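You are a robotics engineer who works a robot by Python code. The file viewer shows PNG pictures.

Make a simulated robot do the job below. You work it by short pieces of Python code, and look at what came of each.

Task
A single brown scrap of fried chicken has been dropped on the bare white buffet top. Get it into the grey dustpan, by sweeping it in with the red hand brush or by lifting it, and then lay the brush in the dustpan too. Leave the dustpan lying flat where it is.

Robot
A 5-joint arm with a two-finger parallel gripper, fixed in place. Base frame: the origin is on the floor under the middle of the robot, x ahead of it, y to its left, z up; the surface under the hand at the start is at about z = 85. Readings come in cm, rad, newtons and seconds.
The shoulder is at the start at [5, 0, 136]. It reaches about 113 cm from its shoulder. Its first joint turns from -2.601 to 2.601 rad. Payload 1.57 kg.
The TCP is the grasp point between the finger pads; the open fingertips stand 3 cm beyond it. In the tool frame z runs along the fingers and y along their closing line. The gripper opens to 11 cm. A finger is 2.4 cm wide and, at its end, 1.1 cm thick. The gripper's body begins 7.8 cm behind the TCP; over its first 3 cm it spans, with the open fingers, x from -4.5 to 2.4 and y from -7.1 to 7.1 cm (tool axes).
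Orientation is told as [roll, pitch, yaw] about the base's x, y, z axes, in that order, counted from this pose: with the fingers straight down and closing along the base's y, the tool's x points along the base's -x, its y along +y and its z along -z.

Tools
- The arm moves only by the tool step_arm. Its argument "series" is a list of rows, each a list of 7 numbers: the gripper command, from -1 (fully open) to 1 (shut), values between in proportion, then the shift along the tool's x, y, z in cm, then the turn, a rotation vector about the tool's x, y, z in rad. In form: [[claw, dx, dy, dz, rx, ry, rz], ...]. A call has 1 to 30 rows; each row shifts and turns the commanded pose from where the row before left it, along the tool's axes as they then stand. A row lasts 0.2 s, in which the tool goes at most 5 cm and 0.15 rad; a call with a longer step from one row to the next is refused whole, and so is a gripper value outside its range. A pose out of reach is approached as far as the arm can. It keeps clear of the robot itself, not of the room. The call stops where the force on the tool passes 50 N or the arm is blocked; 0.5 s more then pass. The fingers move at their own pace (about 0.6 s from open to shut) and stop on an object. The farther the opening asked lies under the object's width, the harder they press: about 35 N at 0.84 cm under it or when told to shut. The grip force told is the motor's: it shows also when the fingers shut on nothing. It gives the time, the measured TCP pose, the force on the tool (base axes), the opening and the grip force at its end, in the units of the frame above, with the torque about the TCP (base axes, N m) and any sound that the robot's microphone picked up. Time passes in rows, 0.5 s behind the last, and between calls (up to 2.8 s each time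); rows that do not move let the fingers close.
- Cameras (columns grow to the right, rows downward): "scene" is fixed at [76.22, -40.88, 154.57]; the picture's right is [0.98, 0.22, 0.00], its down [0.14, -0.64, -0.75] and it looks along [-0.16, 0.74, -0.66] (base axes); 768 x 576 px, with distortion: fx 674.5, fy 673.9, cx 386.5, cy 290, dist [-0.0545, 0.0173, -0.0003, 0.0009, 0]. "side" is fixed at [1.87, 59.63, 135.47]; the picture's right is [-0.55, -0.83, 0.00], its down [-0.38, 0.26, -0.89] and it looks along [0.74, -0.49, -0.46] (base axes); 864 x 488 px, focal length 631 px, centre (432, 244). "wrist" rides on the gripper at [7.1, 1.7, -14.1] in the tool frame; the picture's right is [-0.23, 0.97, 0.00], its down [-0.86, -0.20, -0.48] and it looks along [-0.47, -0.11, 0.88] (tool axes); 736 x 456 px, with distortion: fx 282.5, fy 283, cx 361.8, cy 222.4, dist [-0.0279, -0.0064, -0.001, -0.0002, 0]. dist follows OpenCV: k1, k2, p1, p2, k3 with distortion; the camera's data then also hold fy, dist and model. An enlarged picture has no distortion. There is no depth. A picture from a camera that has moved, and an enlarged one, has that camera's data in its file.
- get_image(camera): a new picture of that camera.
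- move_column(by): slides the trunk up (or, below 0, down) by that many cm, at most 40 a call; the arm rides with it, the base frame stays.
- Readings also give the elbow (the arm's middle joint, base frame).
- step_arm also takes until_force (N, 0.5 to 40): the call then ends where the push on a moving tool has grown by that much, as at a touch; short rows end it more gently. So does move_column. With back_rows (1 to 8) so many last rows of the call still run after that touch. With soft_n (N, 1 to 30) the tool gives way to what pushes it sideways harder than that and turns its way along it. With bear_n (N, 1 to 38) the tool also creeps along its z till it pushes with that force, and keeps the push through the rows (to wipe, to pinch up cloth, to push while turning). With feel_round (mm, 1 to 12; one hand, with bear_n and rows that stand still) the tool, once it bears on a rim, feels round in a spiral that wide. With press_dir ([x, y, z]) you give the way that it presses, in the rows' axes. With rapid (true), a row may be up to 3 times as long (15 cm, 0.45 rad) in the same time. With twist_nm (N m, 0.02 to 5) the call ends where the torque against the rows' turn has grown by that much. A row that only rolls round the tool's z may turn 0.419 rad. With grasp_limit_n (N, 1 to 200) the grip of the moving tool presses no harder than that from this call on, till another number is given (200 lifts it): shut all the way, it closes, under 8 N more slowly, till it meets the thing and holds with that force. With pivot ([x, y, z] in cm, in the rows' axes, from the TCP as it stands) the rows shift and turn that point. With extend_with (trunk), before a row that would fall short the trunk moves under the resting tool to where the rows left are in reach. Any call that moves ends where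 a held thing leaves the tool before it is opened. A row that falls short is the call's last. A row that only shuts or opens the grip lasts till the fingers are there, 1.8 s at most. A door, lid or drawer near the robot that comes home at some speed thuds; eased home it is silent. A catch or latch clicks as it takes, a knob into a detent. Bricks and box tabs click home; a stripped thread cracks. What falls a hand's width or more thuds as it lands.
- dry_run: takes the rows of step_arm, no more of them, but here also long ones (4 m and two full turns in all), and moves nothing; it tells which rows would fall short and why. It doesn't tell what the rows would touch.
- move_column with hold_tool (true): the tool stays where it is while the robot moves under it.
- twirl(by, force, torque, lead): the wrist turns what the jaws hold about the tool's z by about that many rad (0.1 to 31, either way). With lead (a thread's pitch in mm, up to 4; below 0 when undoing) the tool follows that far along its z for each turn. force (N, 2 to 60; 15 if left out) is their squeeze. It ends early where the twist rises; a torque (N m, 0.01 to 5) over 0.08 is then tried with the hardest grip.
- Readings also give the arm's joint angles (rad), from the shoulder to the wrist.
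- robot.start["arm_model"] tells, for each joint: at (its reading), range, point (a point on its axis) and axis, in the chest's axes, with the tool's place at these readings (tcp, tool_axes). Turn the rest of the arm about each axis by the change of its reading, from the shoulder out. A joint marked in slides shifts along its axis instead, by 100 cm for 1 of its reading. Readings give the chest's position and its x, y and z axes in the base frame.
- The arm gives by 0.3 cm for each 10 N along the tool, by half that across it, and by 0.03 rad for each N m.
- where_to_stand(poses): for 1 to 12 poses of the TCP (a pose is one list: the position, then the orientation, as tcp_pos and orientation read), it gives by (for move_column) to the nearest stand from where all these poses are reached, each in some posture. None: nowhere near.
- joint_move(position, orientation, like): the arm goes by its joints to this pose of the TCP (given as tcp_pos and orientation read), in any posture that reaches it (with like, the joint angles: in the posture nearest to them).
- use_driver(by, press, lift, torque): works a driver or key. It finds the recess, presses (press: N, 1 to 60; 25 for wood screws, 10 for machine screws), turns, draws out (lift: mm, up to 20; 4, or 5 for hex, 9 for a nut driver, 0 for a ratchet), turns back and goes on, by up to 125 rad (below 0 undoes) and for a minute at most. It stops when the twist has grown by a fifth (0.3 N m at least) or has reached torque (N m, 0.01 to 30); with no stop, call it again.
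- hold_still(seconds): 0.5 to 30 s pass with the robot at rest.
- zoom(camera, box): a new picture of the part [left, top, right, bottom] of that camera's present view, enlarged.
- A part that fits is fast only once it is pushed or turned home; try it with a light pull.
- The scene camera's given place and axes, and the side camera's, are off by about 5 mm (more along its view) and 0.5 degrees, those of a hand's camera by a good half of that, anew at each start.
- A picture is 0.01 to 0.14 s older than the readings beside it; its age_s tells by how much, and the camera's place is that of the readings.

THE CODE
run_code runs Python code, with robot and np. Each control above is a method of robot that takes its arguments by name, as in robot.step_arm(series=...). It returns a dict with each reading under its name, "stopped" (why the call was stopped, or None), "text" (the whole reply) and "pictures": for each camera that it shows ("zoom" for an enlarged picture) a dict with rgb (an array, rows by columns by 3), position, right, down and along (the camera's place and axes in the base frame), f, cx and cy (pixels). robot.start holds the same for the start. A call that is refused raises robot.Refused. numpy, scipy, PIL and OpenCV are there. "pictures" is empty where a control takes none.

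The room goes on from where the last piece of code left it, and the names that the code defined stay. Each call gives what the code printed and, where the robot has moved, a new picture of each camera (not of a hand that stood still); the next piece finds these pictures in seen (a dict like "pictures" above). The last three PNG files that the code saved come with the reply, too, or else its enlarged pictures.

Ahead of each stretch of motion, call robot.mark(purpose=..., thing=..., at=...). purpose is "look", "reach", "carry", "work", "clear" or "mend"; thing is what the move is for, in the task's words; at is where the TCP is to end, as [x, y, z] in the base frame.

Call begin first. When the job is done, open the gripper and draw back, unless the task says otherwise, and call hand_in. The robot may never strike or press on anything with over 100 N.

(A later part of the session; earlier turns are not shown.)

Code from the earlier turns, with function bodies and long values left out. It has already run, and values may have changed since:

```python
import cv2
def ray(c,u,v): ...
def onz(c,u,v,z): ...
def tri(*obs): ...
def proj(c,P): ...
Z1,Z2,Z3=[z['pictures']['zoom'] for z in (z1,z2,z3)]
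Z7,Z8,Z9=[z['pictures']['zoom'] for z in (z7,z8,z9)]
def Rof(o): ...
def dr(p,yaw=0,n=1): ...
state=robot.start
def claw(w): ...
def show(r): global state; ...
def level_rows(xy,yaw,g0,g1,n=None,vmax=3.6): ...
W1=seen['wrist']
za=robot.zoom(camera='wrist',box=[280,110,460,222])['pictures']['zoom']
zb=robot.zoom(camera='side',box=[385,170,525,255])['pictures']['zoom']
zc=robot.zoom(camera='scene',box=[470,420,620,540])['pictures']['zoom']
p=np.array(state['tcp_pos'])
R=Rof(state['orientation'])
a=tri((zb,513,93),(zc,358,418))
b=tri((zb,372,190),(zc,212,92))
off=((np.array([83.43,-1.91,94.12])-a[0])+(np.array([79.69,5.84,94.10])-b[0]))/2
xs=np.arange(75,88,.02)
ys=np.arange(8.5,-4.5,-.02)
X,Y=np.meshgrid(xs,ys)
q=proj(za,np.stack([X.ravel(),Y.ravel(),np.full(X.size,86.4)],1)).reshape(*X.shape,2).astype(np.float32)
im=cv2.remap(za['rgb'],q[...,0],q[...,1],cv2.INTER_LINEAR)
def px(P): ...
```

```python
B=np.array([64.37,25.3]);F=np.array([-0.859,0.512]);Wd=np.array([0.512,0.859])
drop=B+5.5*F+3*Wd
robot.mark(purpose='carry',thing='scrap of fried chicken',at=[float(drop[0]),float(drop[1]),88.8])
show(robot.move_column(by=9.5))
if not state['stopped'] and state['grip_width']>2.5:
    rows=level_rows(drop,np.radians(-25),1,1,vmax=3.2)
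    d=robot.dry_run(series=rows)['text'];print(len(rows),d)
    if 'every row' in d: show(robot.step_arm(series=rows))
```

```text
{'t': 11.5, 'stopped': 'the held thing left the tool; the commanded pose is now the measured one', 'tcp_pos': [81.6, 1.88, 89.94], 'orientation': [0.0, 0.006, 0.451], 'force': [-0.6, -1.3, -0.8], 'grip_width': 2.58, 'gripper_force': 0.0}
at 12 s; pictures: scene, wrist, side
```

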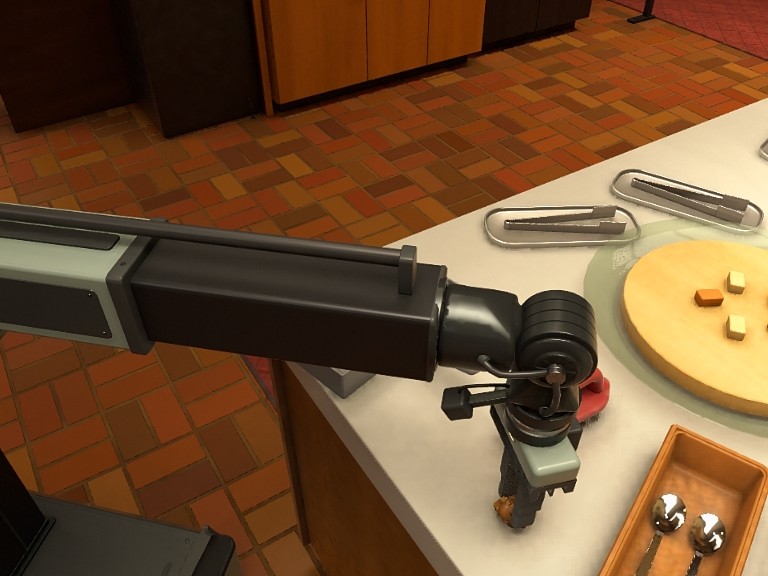

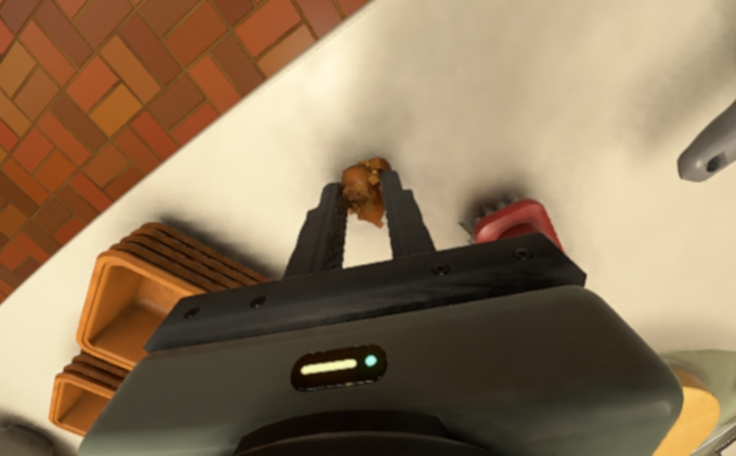

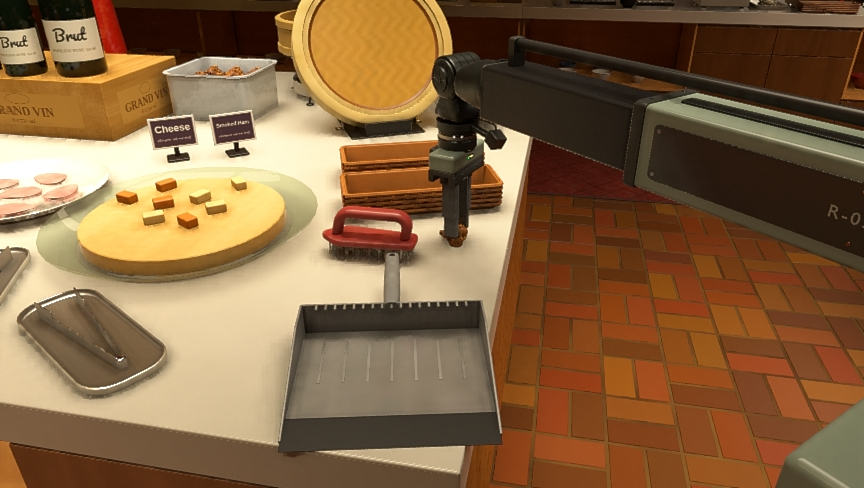

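```python
print(state['text'])
za2=robot.zoom(camera='wrist',box=[300,140,430,240])['pictures']['zoom']
zb2=robot.zoom(camera='side',box=[405,205,505,262])['pictures']['zoom']
zc2=robot.zoom(camera='scene',box=[465,470,565,545])['pictures']['zoom']
```

```text
t: 11.5
tcp_pos: [81.6, 1.88, 89.94]
orientation: [0.0, 0.006, 0.451]
force: [-0.6, -1.3, -0.8]
ft_torque: [0.01, 0.02, -0.01]
grip_width: 2.58
gripper_force: 0.0
joint angles: [-0.026, 0.0, 0.0, 0.246, -0.003, -1.576, -0.424]
elbow: [71.43, 1.95, 113.74]
trunk travel left (down, up): [-63.4, 33.6]
chest position: [0.08, -0.09, 113.71]
chest axes: [[1.0, 0.0, -0.0005], [0.0, 1.0, -0.0001], [0.0005, 0.0001, 1.0]]
stopped: the held thing left the tool; the commanded pose is now the measured one
at 12 s; pictures: 044_zoom.png, 045_zoom.png, 046_zoom.png
```

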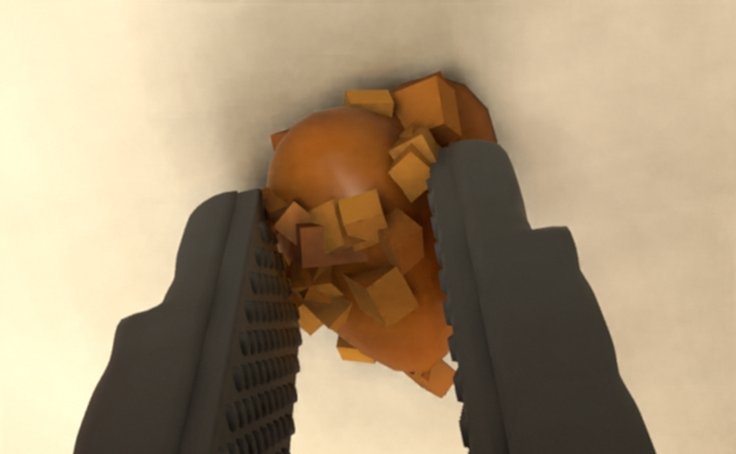

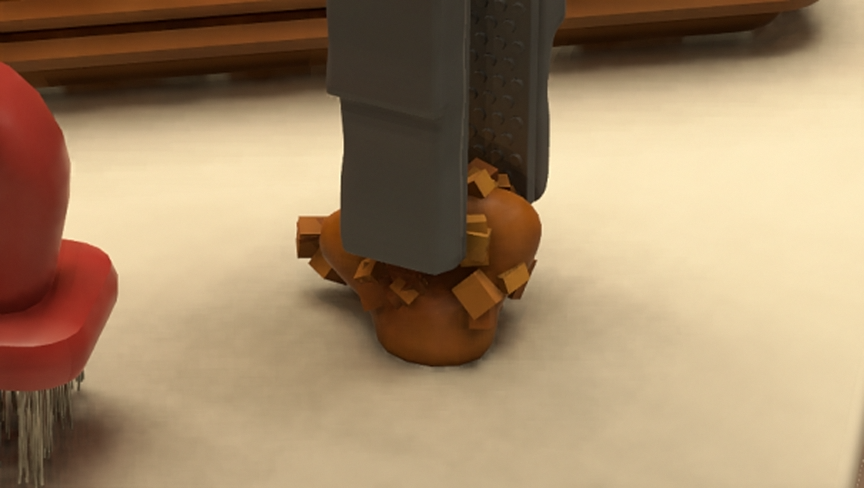

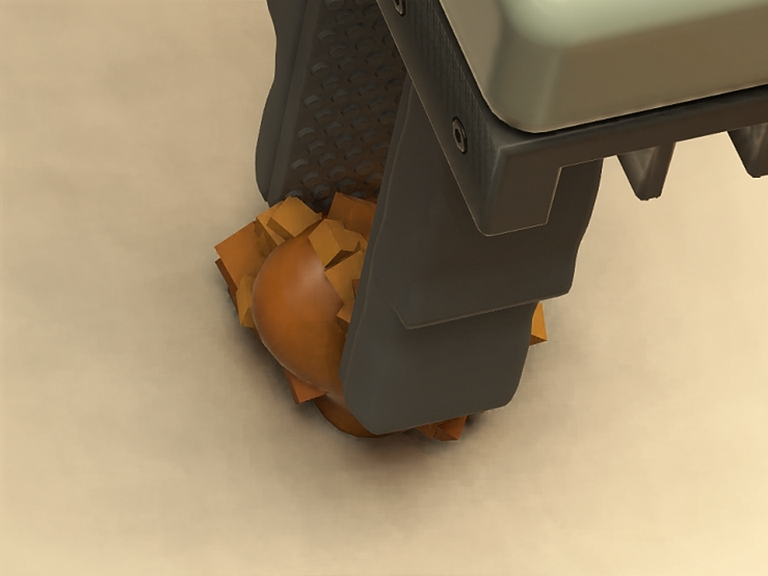

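```python
# align all four first views on the top crumb, then fit the lobes as spheres
Pref=tri((Z7,378,208),(Z8,412,140))[0]+off
views={'Z7':(Z7,(378,208)),'Z8':(Z8,(412,140)),'Z9':(Z9,(316,303)),'za':(za,(358,250))}
sh={k:proj(c,Pref)[0]-np.array(uv) for k,(c,uv) in views.items()}
def lobe(**o):
    P,e=tri(*[(views[k][0],*(np.array(v[:2])+sh[k])) for k,v in o.items()])
    r=[v[2]/views[k][0]['f']*((P-views[k][0]['position'])@views[k][0]['along']) for k,v in o.items()]
    return P,np.round(r,2),e
print('C',lobe(Z7=(265,290,52),Z8=(497,210,46),za=(335,170,47),Z9=(258,232,39)))
print('D',lobe(Z7=(455,265,50),Z8=(345,210,38),za=(368,280,37),Z9=(425,298,40)))
print('A',lobe(Z8=(425,297,60),Z9=(392,187,58),za=(397,160,43)))
for z in (85.4,85.8,86.2): print('B',onz(Z7,*(np.array([335,368])+sh['Z7']),z))
out={'Z7':[(215,290),(222,255),(245,225),(290,200),(340,190),(400,193),(450,208),(490,232),(505,265),(497,295),(470,335),(430,380),(380,415),(335,425),(300,418),(278,395),(240,350),(222,320)],
'Z8':[(307,208),(320,187),(350,170),(390,162),(450,160),(500,165),(530,185),(543,210),(535,240),(505,295),(490,330),(465,350),(425,356),(380,345),(362,325),(312,230)],
'Z9':[(219,232),(228,208),(260,188),(345,140),(375,129),(410,140),(440,165),(452,200),(465,305),(455,330),(430,337),(380,328),(300,305),(245,275),(225,255)],
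'za':[(288,165),(300,138),(330,124),(410,117),(430,130),(440,160),(432,190),(407,280),(395,305),(370,316),(340,302),(315,275),(285,230),(280,200)]}
xs=np.arange(78,86,.08);ys=np.arange(-1,6,.08);zs=np.arange(84.6,89,.08)
G=np.stack(np.meshgrid(xs,ys,zs,indexing='ij'),-1).reshape(-1,3);ok=np.ones(len(G),bool)
for k,(c,uv) in views.items():
    m=np.zeros(c['rgb'].shape[:2],np.uint8);cv2.fillConvexPoly(m,cv2.convexHull(np.array(out[k],np.int32)),1)
    q=np.round(proj(c,G)-sh[k]).astype(int);ins=(q[:,0]>=0)&(q[:,0]<m.shape[1])&(q[:,1]>=0)&(q[:,1]<m.shape[0])
    kk=np.zeros(len(G),bool);kk[ins]=m[q[ins,1],q[ins,0]]>0;ok&=kk
H=G[ok];print(H.mean(0),H.min(0),H.max(0))
for a in range(0,180,10):
    d=np.array([np.cos(np.radians(a)),np.sin(np.radians(a))]);s=H[:,:2]@d
    print(a,round(s.max()-s.min(),2),H[s>s.max()-.15].mean(0).round(1),H[s<s.min()+.15].mean(0).round(1))
print('now: tip cube',tri((zb2,308,235),(za2,432,378)),'before',tri((Z8,295,205),(za,386,320)))
print('C now',tri((zb2,495,232),(zc2,303,303))[0]+off,'before',tri((Z8,497,210),(Z7,265,290))[0]+off)
```

```text
C (array([80.42,  1.6 , 87.42]), array([0.77, 0.84, 0.99, 0.8 ]), [0.12, 0.1, 0.21, 0.16])
D (array([83.1 ,  3.09, 86.57]), array([0.75, 0.71, 0.85, 0.85]), [0.07, 0.05, 0.04, 0.07])
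A (array([80.55,  3.17, 85.85]), array([1.1 , 1.22, 0.96]), [0.07, 0.16, 0.13])
B [81.61759429  1.6689768  85.4       ]
B [81.58638079  1.42292228 85.8       ]
B [81.55516729  1.17686777 86.2       ]
[81.52982503  2.377673   86.27919214] [79.68  0.76 84.6 ] [83.84  4.12 88.44]
0 4.16 [83.8  3.  86.3] [79.7  2.1 86.7]
10 4.43 [83.8  3.1 86.4] [79.7  1.6 87.3]
20 4.57 [83.8  3.2 86.4] [79.7  1.5 87.4]
30 4.56 [83.7  3.3 86.5] [79.8  1.4 87.4]
40 4.45 [83.6  3.4 86.6] [79.9  1.2 87.4]
50 4.31 [83.5  3.6 86.6] [80.   1.1 87.3]
60 4.13 [83.3  3.7 86.6] [80.2  1.  87.2]
70 3.85 [83.   3.8 86.6] [80.4  0.9 87.1]
80 3.52 [82.5  3.9 86.4] [80.7  0.9 86.8]
90 3.36 [81.2  4.1 85.8] [81.3  0.8 86.5]
100 3.51 [80.8  4.1 85.6] [81.8  0.9 86.2]
110 3.63 [80.6  4.  85.6] [82.1  0.9 86. ]
120 3.7 [80.4  4.  85.5] [82.3  1.  85.9]
130 3.7 [80.3  3.8 85.4] [82.6  1.2 86. ]
140 3.71 [80.1  3.7 85.4] [83.   1.7 86.1]
150 3.8 [80.   3.5 85.4] [83.5  2.3 86.2]
160 3.93 [79.9  3.2 85.4] [83.7  2.7 86.3]
170 4.05 [79.8  2.7 85.9] [83.7  2.9 86.3]
now: tip cube (array([83.54,  3.67, 86.34]), [0.16, 0.16]) before (array([83.59,  3.66, 86.42]), [0.15, 0.15])
C now [80.435  1.425 87.265] before [80.385  1.585 87.295]
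at 12 s; pictures: none, as the robot has not moved
```

```python
print('brush corner',onz(Z1,315,297,87.2)+off)
robot.mark(purpose='mend',thing='scrap of fried chicken',at=[81.55,2.3,88.1])
g=claw(6.2)
rows=[[g,0,0,0,0,0,0]]+level_rows([81.55,2.3],np.radians(-8),g,g,n=7)
show(robot.step_arm(series=rows))
if not state['stopped']:
    show(robot.move_column(by=88.1-state['tcp_pos'][2],until_force=4))
za3=robot.zoom(camera='wrist',box=[280,130,450,250])['pictures']['zoom']
zb3=robot.zoom(camera='side',box=[405,205,505,262])['pictures']['zoom']
zc3=robot.zoom(camera='scene',box=[465,470,565,545])['pictures']['zoom']
```

```text
brush corner [82.19901211 10.32665213 87.515     ]
{'t': 14.2, 'stopped': None, 'tcp_pos': [81.53, 2.5, 90.16], 'orientation': [-0.003, 0.007, -0.144], 'force': [0.2, 0.2, -0.5], 'grip_width': 6.2, 'gripper_force': 0.1}
{'t': 16.0, 'stopped': None, 'tcp_pos': [81.48, 2.36, 88.13], 'orientation': [-0.003, 0.007, -0.144], 'force': [0.0, -1.0, -0.1], 'grip_width': 6.2, 'gripper_force': 0.0}
at 16 s; pictures: scene, wrist, side, 049_zoom.png, 050_zoom.png, 051_zoom.png
```

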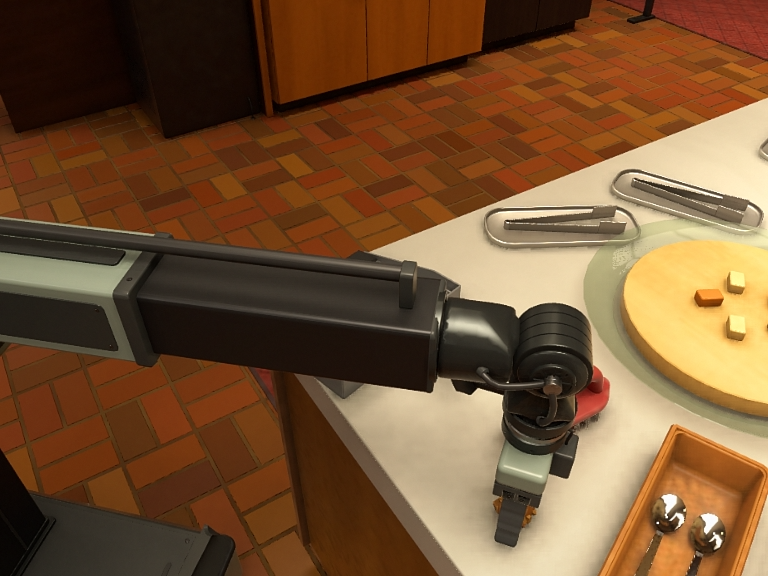

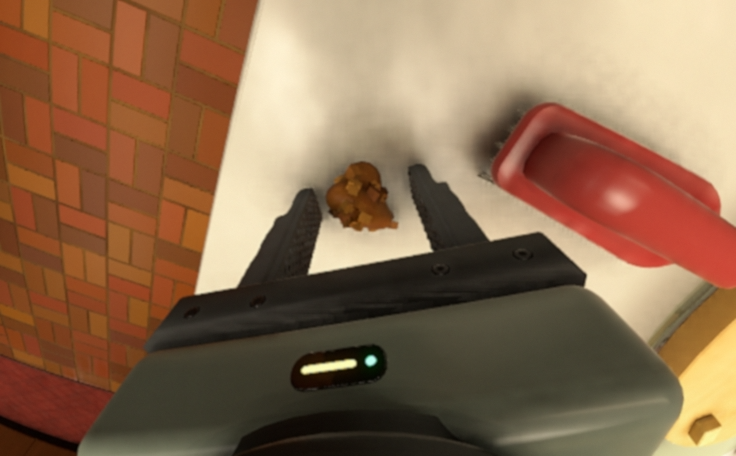

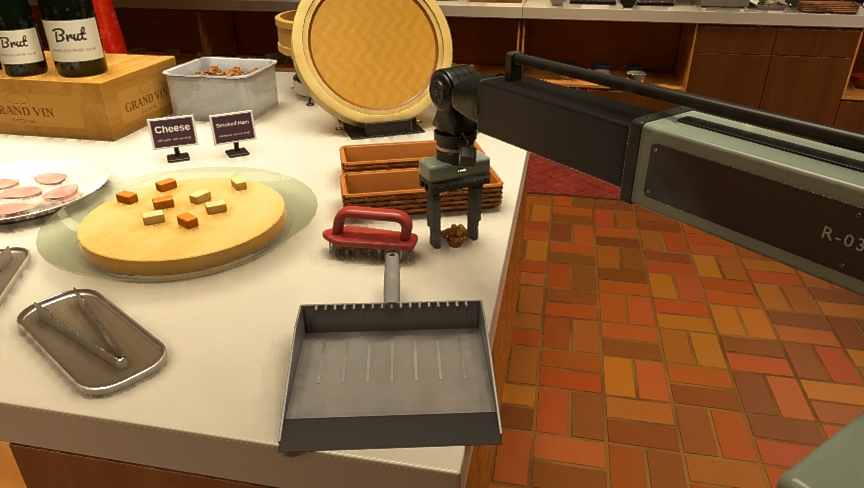

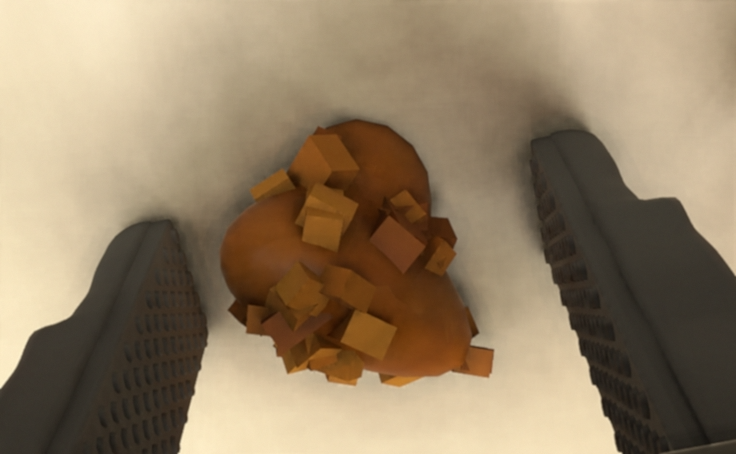

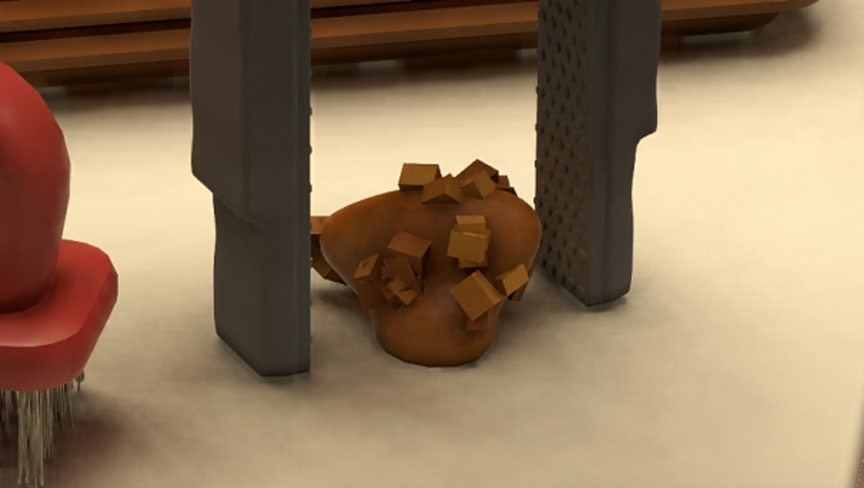

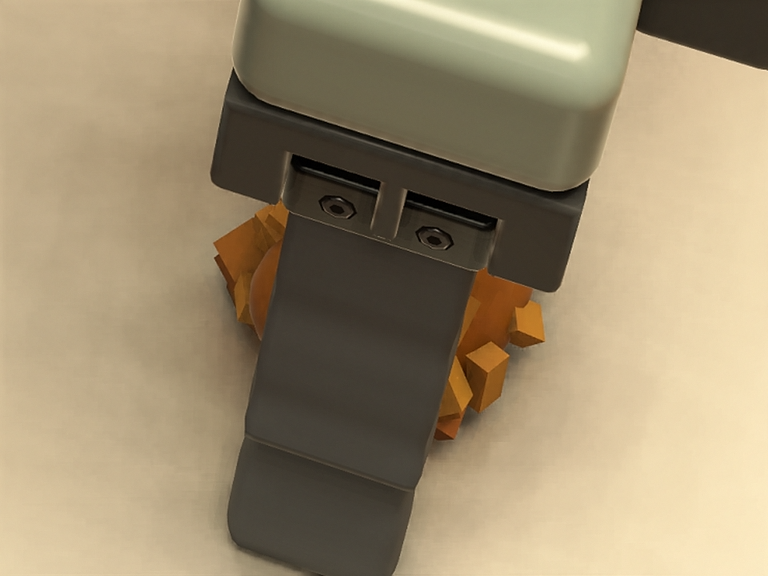

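```python
show(robot.step_arm(series=[[1,0,0,0,0,0,0]]*3,grasp_limit_n=15))
za4=robot.zoom(camera='wrist',box=[280,130,450,250])['pictures']['zoom']
zb4=robot.zoom(camera='side',box=[405,205,505,262])['pictures']['zoom']
```

```text
{'t': 18.2, 'stopped': None, 'tcp_pos': [81.44, 2.44, 88.16], 'orientation': [-0.003, 0.007, -0.144], 'force': [0.0, -0.2, -0.3], 'grip_width': 3.64, 'gripper_force': 13.4}
at 18 s; pictures: scene, wrist, side, 054_zoom.png, 055_zoom.png
```

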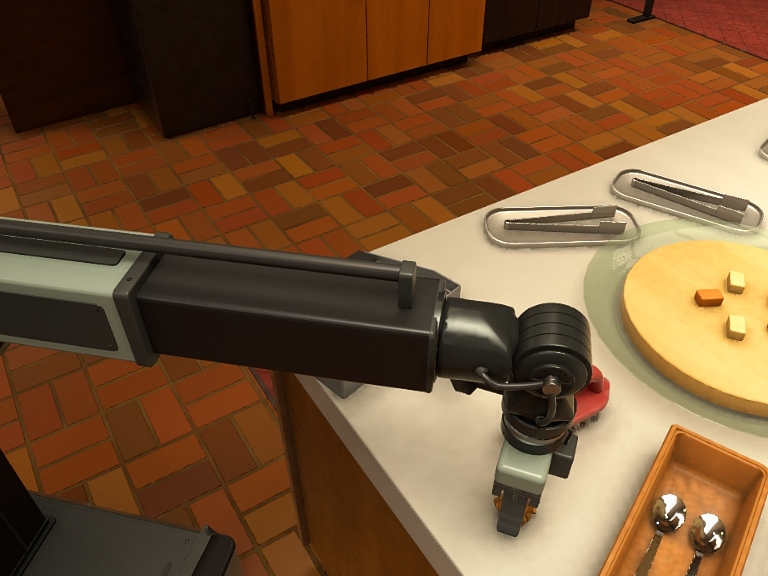

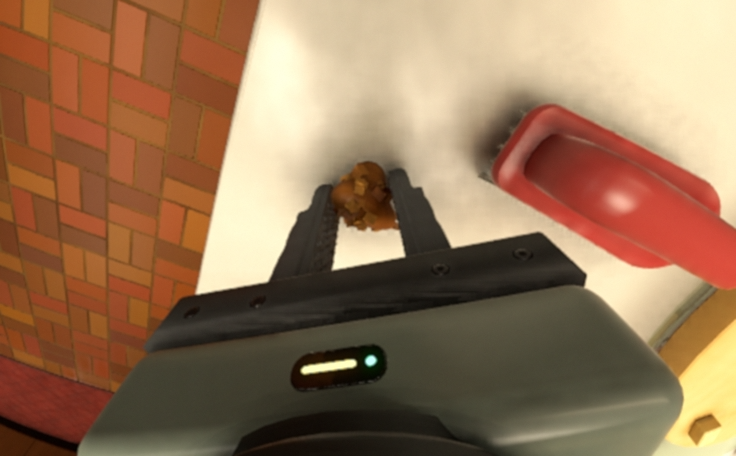

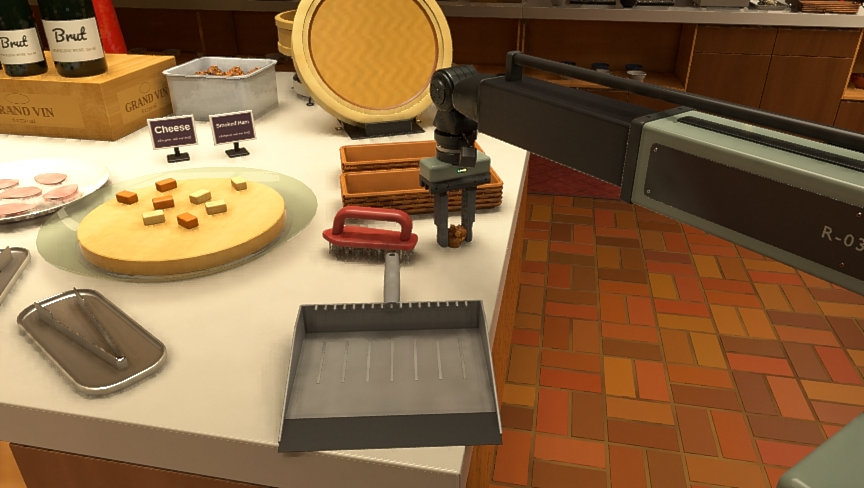

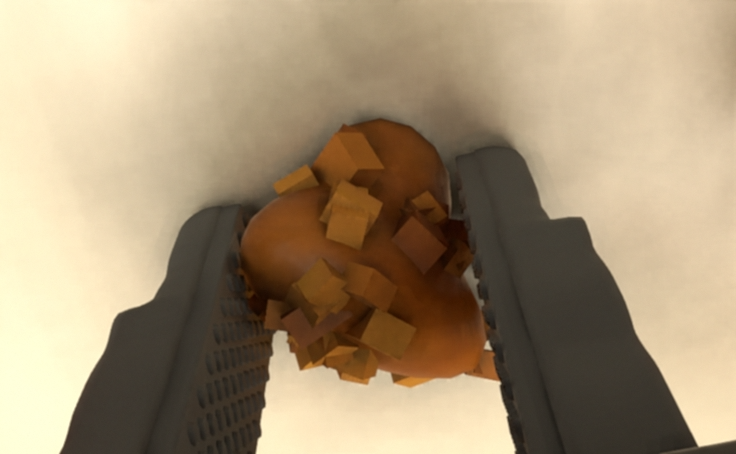

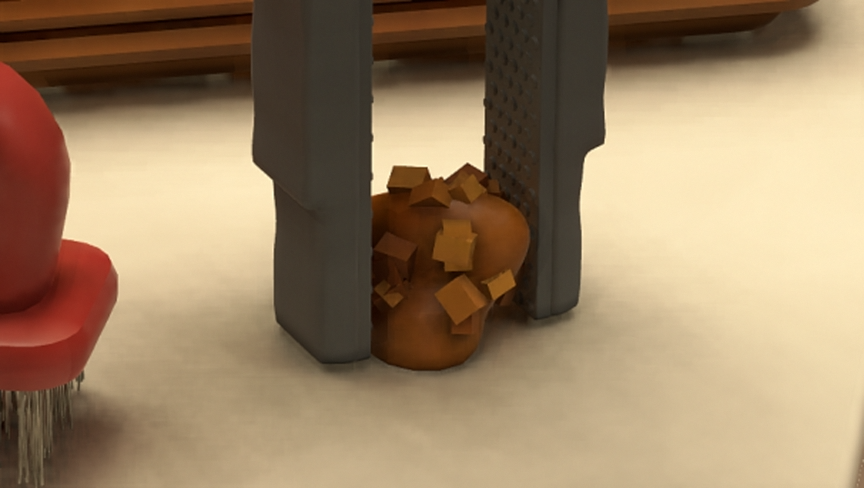

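```python
robot.mark(purpose='carry',thing='scrap of fried chicken',at=[float(drop[0]),float(drop[1]),88.6])
show(robot.move_column(by=9.5))
za5=robot.zoom(camera='wrist',box=[280,130,450,250])['pictures']['zoom']
```

```text
{'t': 19.9, 'stopped': None, 'tcp_pos': [81.48, 2.33, 97.51], 'orientation': [-0.003, 0.007, -0.144], 'force': [0.1, 0.3, -0.7], 'grip_width': 3.63, 'gripper_force': 13.1}
at 20 s; pictures: scene, wrist, side, 058_zoom.png
```

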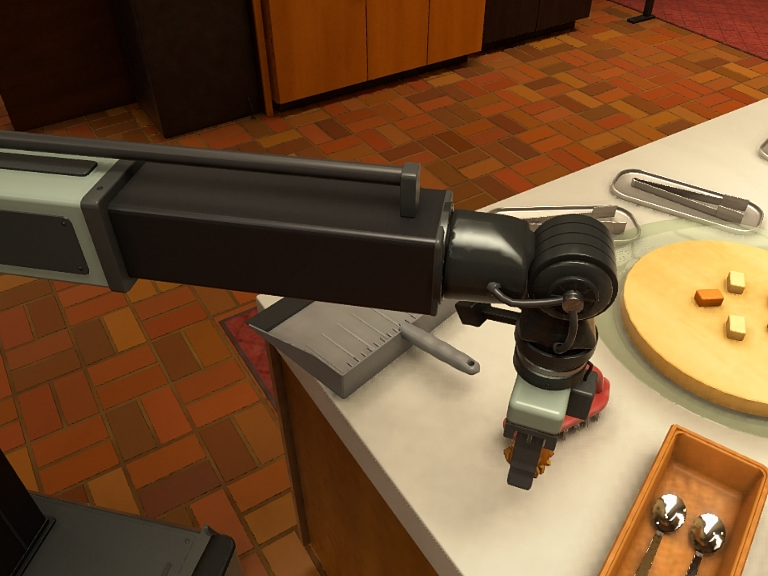

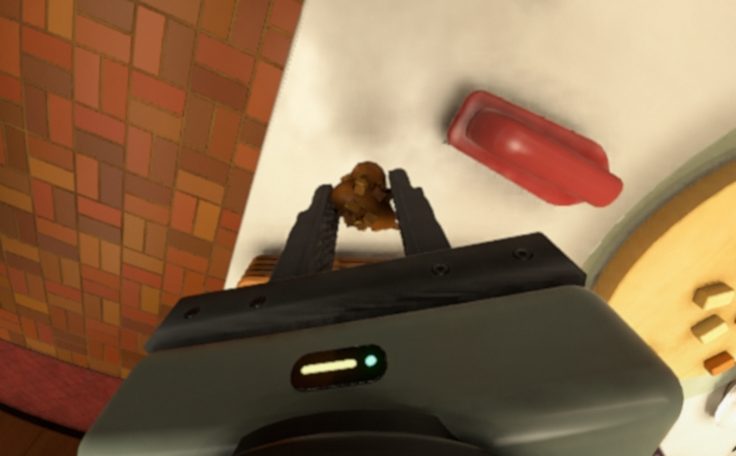

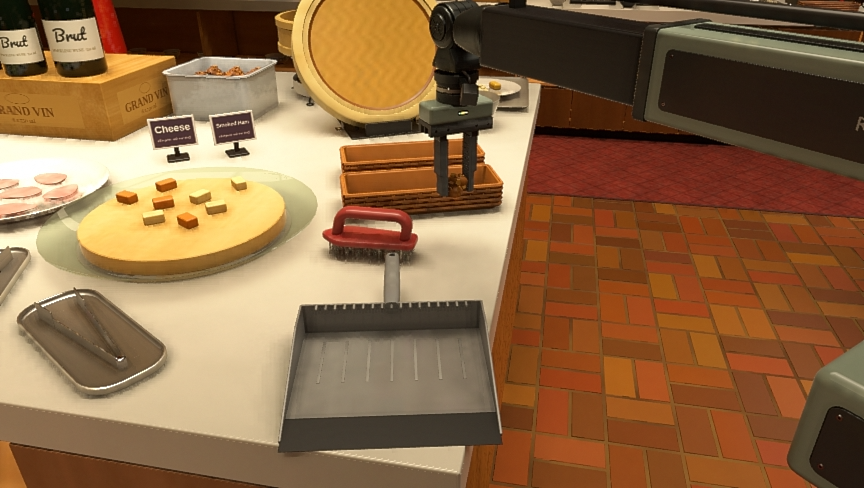

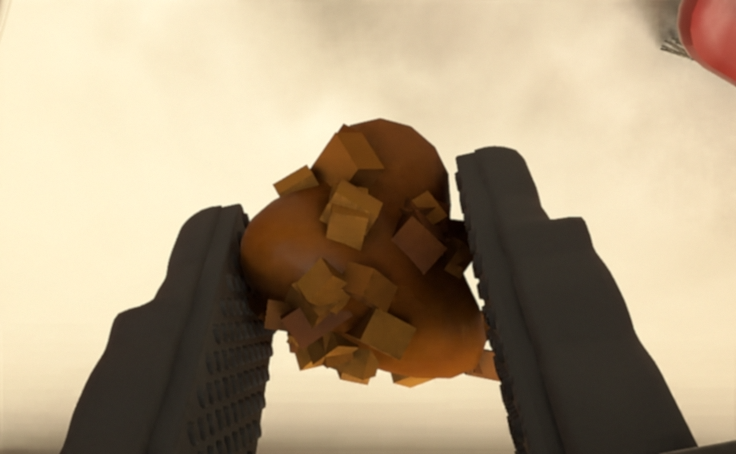

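```python
rows=level_rows(drop,np.radians(-15),1,1,vmax=3.2)
d=robot.dry_run(series=rows)['text'];print(len(rows),d)
if 'every row' in d: show(robot.step_arm(series=rows))
Wp=seen['wrist']
```

```text
17 every row is in reach
{'t': 23.5, 'stopped': None, 'tcp_pos': [61.14, 30.65, 97.47], 'orientation': [0.0, 0.003, -0.256], 'force': [0.2, 0.4, 0.0], 'grip_width': 3.63, 'gripper_force': 12.6}
at 24 s; pictures: scene, wrist, side
```

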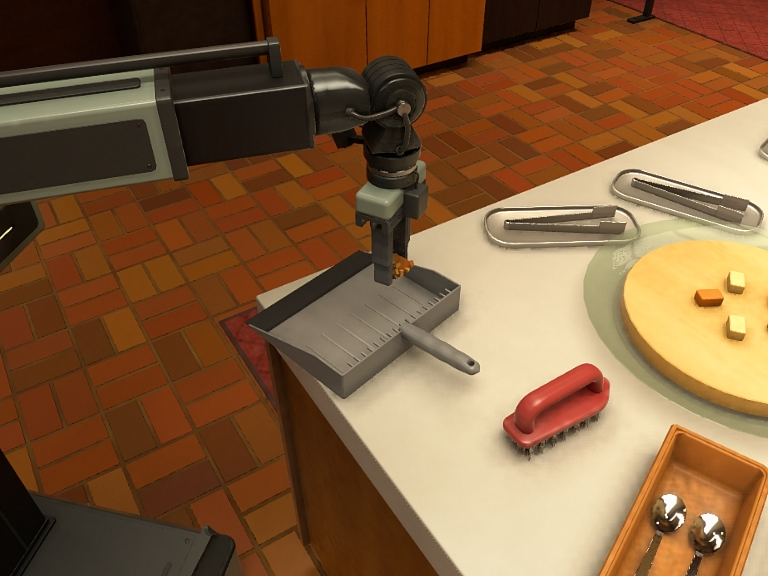

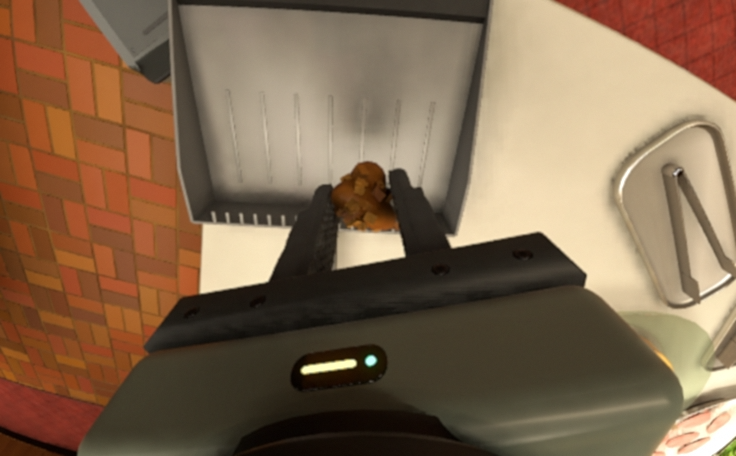

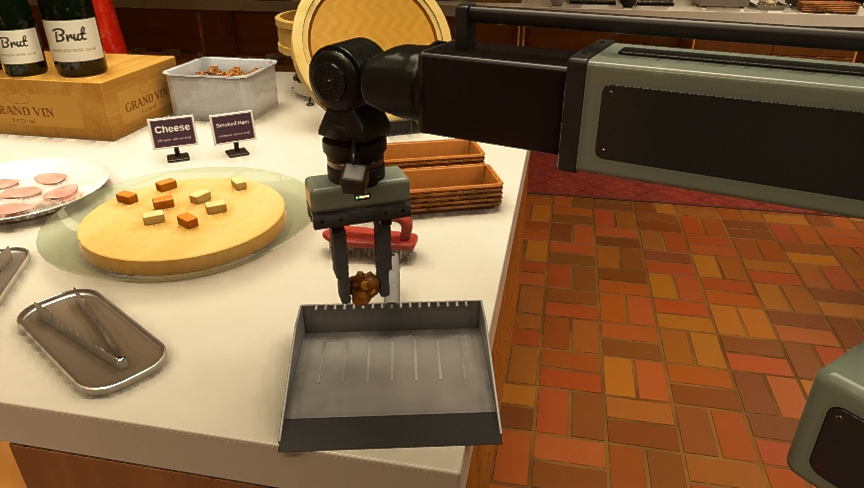

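```python
show(robot.move_column(by=88.6-state['tcp_pos'][2],until_force=3))
zb6=robot.zoom(camera='side',box=[300,290,440,380])['pictures']['zoom']
if state['tcp_pos'][2]<89.1:
    robot.mark(purpose='clear',thing='scrap of fried chicken',at=[61.1,30.7,99.5])
    show(robot.step_arm(series=[[claw(6.0),0,0,0,0,0,0]]))
```

```text
{'t': 29.6, 'stopped': None, 'tcp_pos': [61.14, 30.53, 88.63], 'orientation': [0.0, 0.003, -0.256], 'force': [0.1, 0.7, -0.7], 'grip_width': 3.63, 'gripper_force': 13.2}
{'t': 30.4, 'stopped': None, 'tcp_pos': [61.14, 30.53, 88.63], 'orientation': [0.0, 0.003, -0.256], 'force': [0.4, 1.3, -0.3], 'grip_width': 6.01, 'gripper_force': 0.1}
at 30 s; pictures: scene, wrist, side, 064_zoom.png
```

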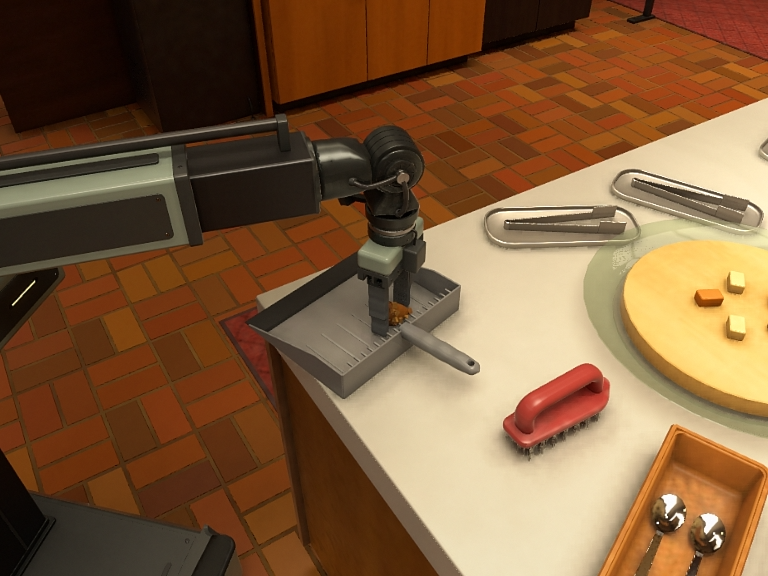

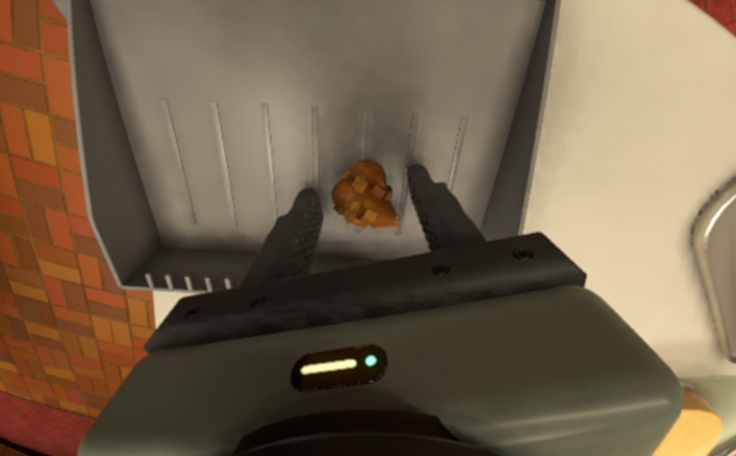

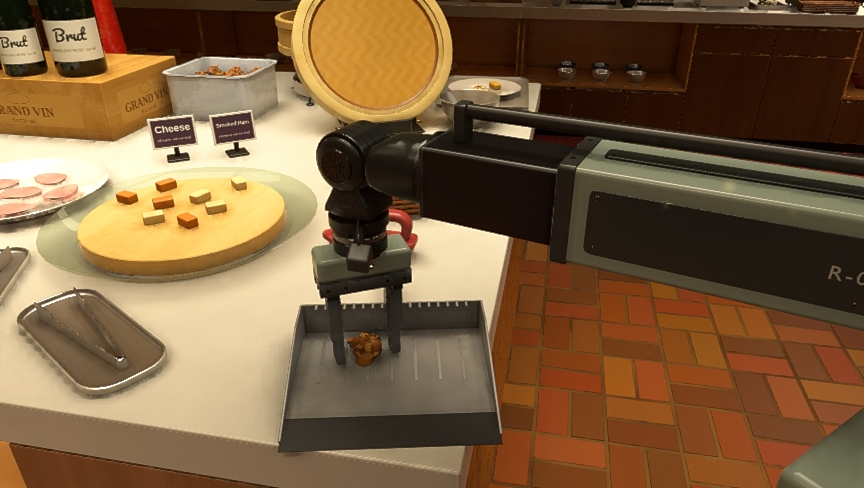

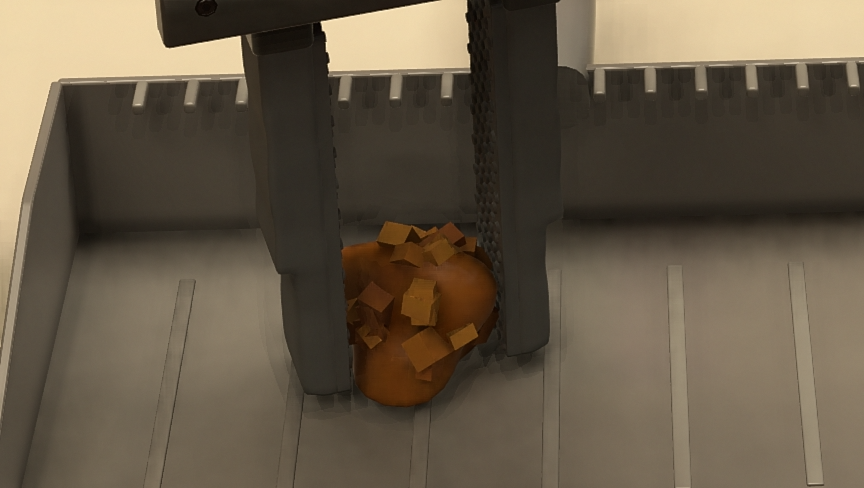

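```python
print('tube mid',tri((Z1,410,129),(Z2,300,120)),'posts',tri((Z1,311,243),(Z2,459,240))[0]+off,tri((Z1,508,135),(Z2,130,210))[0]+off)
hb=np.array([85.85,16.4]);yb=np.radians(44.2)
show(robot.move_column(by=99.5-state['tcp_pos'][2]))
rows=level_rows(hb,yb,claw(6),claw(6))
d=robot.dry_run(series=rows)['text'];print(len(rows),d)
if 'every row' in d and not state['stopped']:
    robot.mark(purpose='reach',thing='red hand brush',at=[85.85,16.4,93.3])
    show(robot.step_arm(series=rows))
zw=robot.zoom(camera='wrist',box=[230,60,500,300])['pictures']['zoom']
zs_=robot.zoom(camera='side',box=[300,160,450,275])['pictures']['zoom']
zc_=robot.zoom(camera='scene',box=[480,320,660,470])['pictures']['zoom']
```

```text
tube mid (array([85.12, 15.92, 92.32]), [0.02, 0.02]) posts [81.665 12.265 88.515] [90.205 20.565 88.425]
{'t': 31.9, 'stopped': None, 'tcp_pos': [61.05, 30.54, 99.7], 'orientation': [0.0, 0.003, -0.256], 'force': [-0.3, -0.3, -0.2], 'grip_width': 6.01, 'gripper_force': 0.2}
13 every row is in reach
{'t': 35.0, 'stopped': None, 'tcp_pos': [85.8, 16.5, 99.49], 'orientation': [0.004, 0.008, 0.771], 'force': [0.1, -0.2, -0.6], 'grip_width': 6.01, 'gripper_force': 0.0}
at 35 s; pictures: scene, wrist, side, 070_zoom.png, 071_zoom.png, 072_zoom.png
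```

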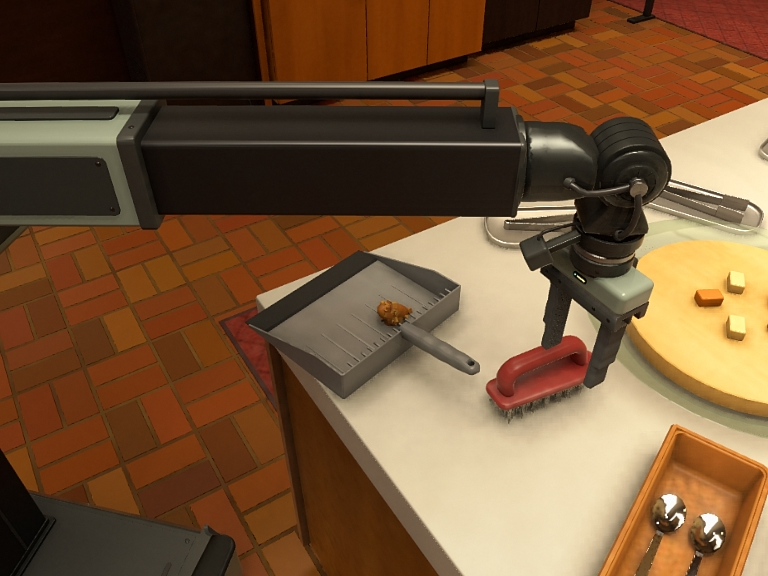

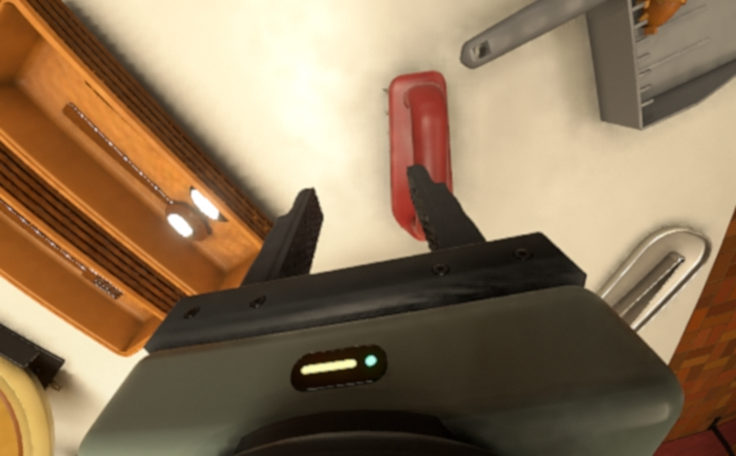

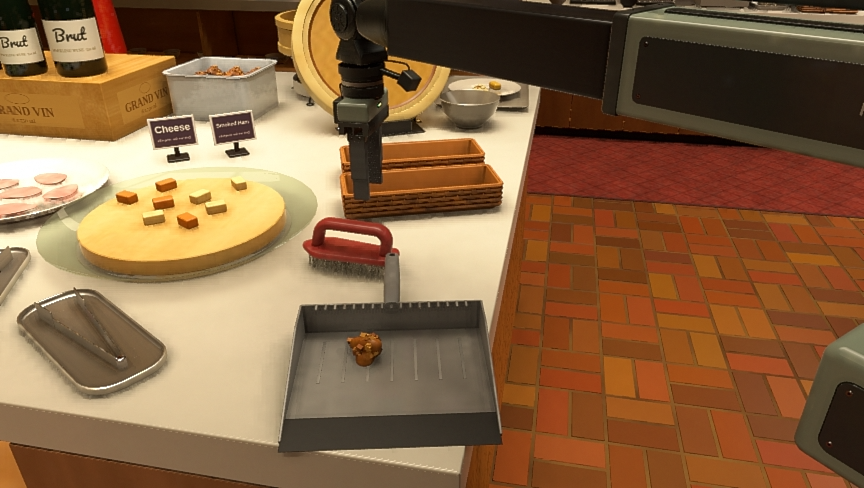

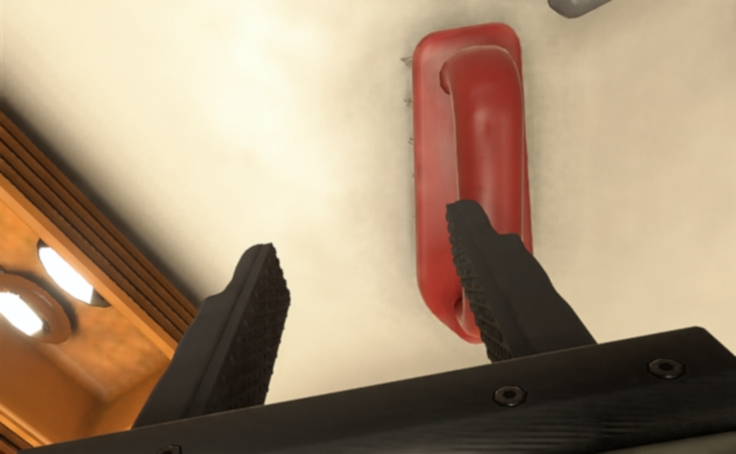

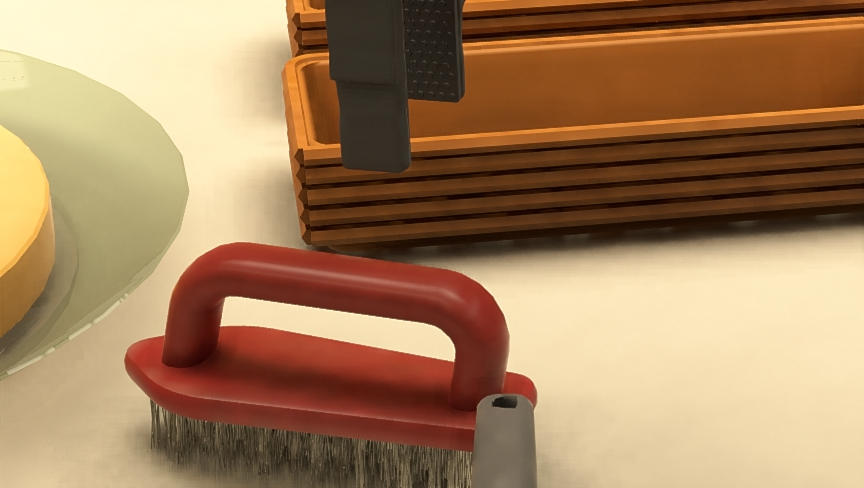

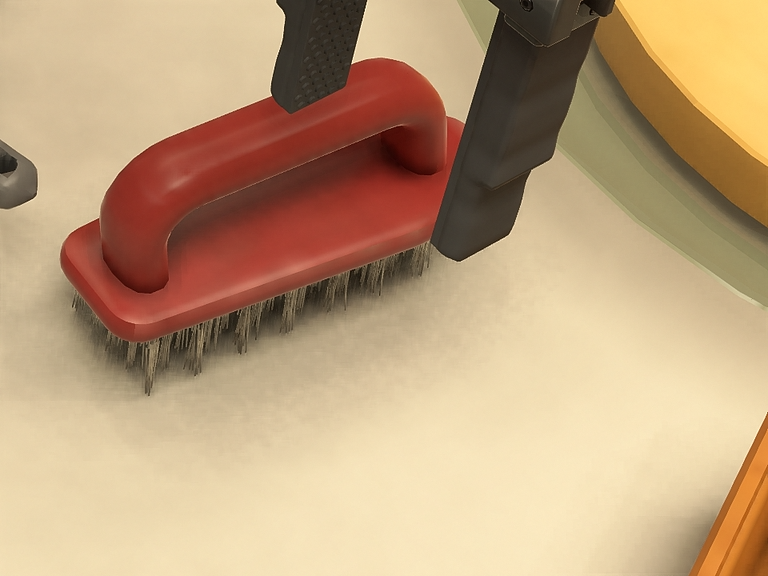

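```python
print(state['text'])
pa=tri((zc_,135,275),(zs_,478,398))[0]+off;pb=tri((zc_,417,158),(zs_,191,355))[0]+off
print('posts',pa,pb,(pa+pb)/2,np.degrees(np.arctan2(*(pb-pa)[1::-1])))
print('tube',tri((zc_,275,137),(zs_,345,286)))
print('wrist tube',onz(zw,484,90,92.6),onz(zw,491,200,92.6))
print('wrist body L',onz(zw,413,70,87.7),onz(zw,417,270,87.7),'R',onz(zw,521,50,87.7),onz(zw,533,245,87.7),'end',onz(zw,465,26,87.7),'tip',onz(zw,472,342,87.7))
now=robot.get_image(camera='scene')['pictures']['scene']
a=robot.start['pictures']['scene']['rgb'].astype(float);b=now['rgb'].astype(float);c=seen['scene']['rgb'].astype(float)
print('change since last',np.abs(b-c)[330:430,480:600].mean())
cv2.imwrite('diff.png',np.clip(np.abs(a-b*a.mean()/b.mean())*3,0,255).astype(np.uint8)[...,::-1])
```

```text
t: 35.0
tcp_pos: [85.8, 16.5, 99.49]
orientation: [0.004, 0.008, 0.771]
force: [0.1, -0.2, -0.6]
ft_torque: [0.02, 0.03, 0.02]
grip_width: 6.01
gripper_force: 0.0
joint angles: [-0.201, 0.0, 0.0, 0.307, 0.0, -1.58, -0.571]
elbow: [76.14, 14.69, 123.27]
joints allow a turn about the tool's z of: [3.491, -2.443]
trunk travel left (down, up): [-72.8, 24.2]
chest position: [-0.06, 0.08, 123.25]
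chest axes: [[1.0, 0.0, -0.0001], [0.0, 1.0, 0.0], [0.0001, 0.0, 1.0]]
posts [78.965 17.475 88.485] [88.155 24.915 88.495] [83.56  21.195 88.49 ] 38.99278750603866
tube (array([82.69, 20.55, 92.21]), [0.11, 0.11])
wrist tube [79.09254281 17.76171289 92.6       ] [82.27237559 20.55658639 92.6       ]
wrist body L [79.9401878  15.69933274 87.7       ] [87.98556355 21.35361767 87.7       ] R [76.79272842 19.33618131 87.7       ] [83.65264608 25.76469927 87.7       ] end [77.32163173 16.65690698 87.7       ] tip [90.11263159 26.62359347 87.7       ]
change since last 0.8016111111111112
at 35 s; pictures: diff.png
```

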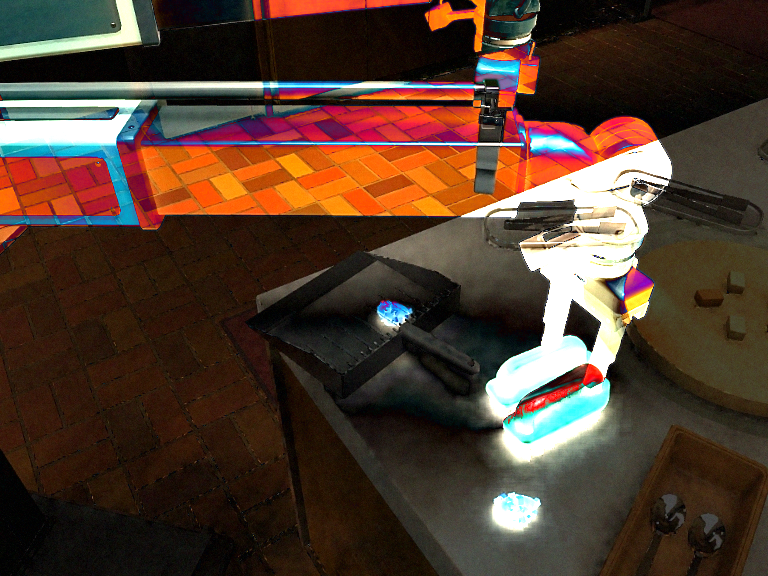

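```python
zw2=robot.zoom(camera='wrist',box=[385,20,525,107])['pictures']['zoom']
zc2_=robot.zoom(camera='scene',box=[440,340,540,415])['pictures']['zoom']
```

```text
at 35 s; pictures: 075_zoom.png, 076_zoom.png
```

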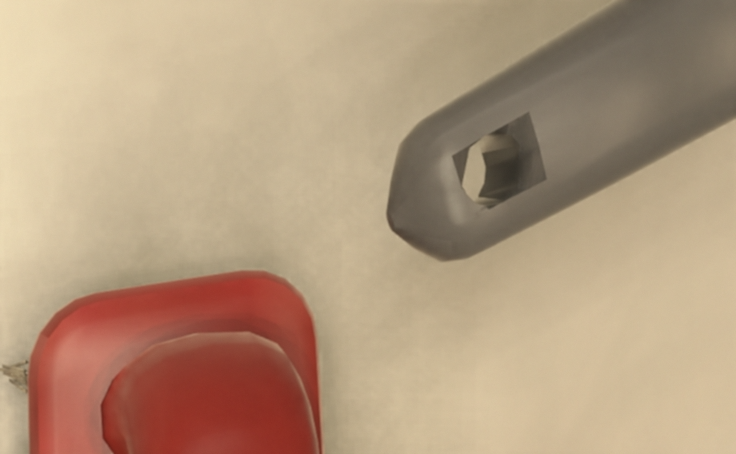

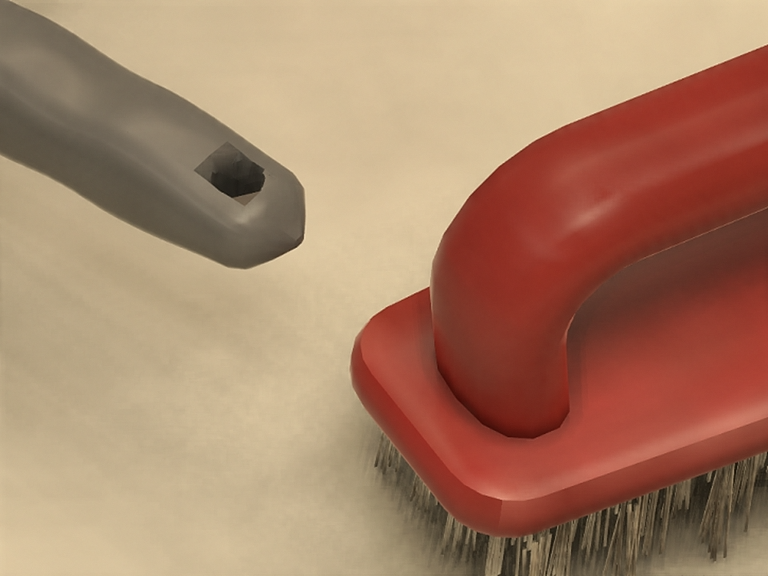

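```python
print('hole',tri((zw2,498,160),(zc2_,231,172)))
for zh,zb_ in ((90.3,87.5),(90.7,87.9),(89.9,87.5)):
    Hn=np.array([onz(zw2,u,v,zh) for u,v in ((388,215),(400,238),(440,260),(470,257),(400,150))])
    Bn=np.array([onz(zw2,u,v,zb_) for u,v in ((240,270),(270,273),(295,287),(315,315),(322,360))])
    print(Hn[:,:2].round(1).tolist(),Bn[:,:2].round(1).tolist(),np.linalg.norm(Hn[:,None,:2]-Bn[None,:,:2],axis=2).min())
print('scene', (onz(zc2_,303,225,90.1)+off).round(1),(onz(zc2_,285,250,90.1)+off).round(1),(onz(zc2_,355,345,87.3)+off).round(1),(onz(zc2_,380,315,87.5)+off).round(1))
```

```text
hole (array([73.89, 19.37, 90.33]), [0.0, 0.0])
[[75.2, 18.5], [75.4, 18.8], [75.3, 19.5], [75.0, 19.9], [74.5, 18.1]] [[76.6, 17.6], [76.3, 18.1], [76.3, 18.5], [76.4, 19.1], [76.9, 19.6]] 0.9726375067783081
[[75.3, 18.4], [75.4, 18.7], [75.3, 19.4], [75.1, 19.7], [74.6, 18.0]] [[76.6, 17.5], [76.4, 18.0], [76.3, 18.4], [76.5, 19.0], [77.0, 19.5]] 0.9468703033721099
[[75.2, 18.6], [75.3, 18.9], [75.2, 19.6], [74.9, 20.0], [74.4, 18.2]] [[76.6, 17.6], [76.3, 18.1], [76.3, 18.5], [76.4, 19.1], [76.9, 19.6]] 1.0774346931601435
scene [75.3 18.9 90.4] [75.1 18.3 90.4] [76.4 19.  87.6] [76.8 19.6 87.8]
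at 35 s; pictures: none, as the robot has not moved
```

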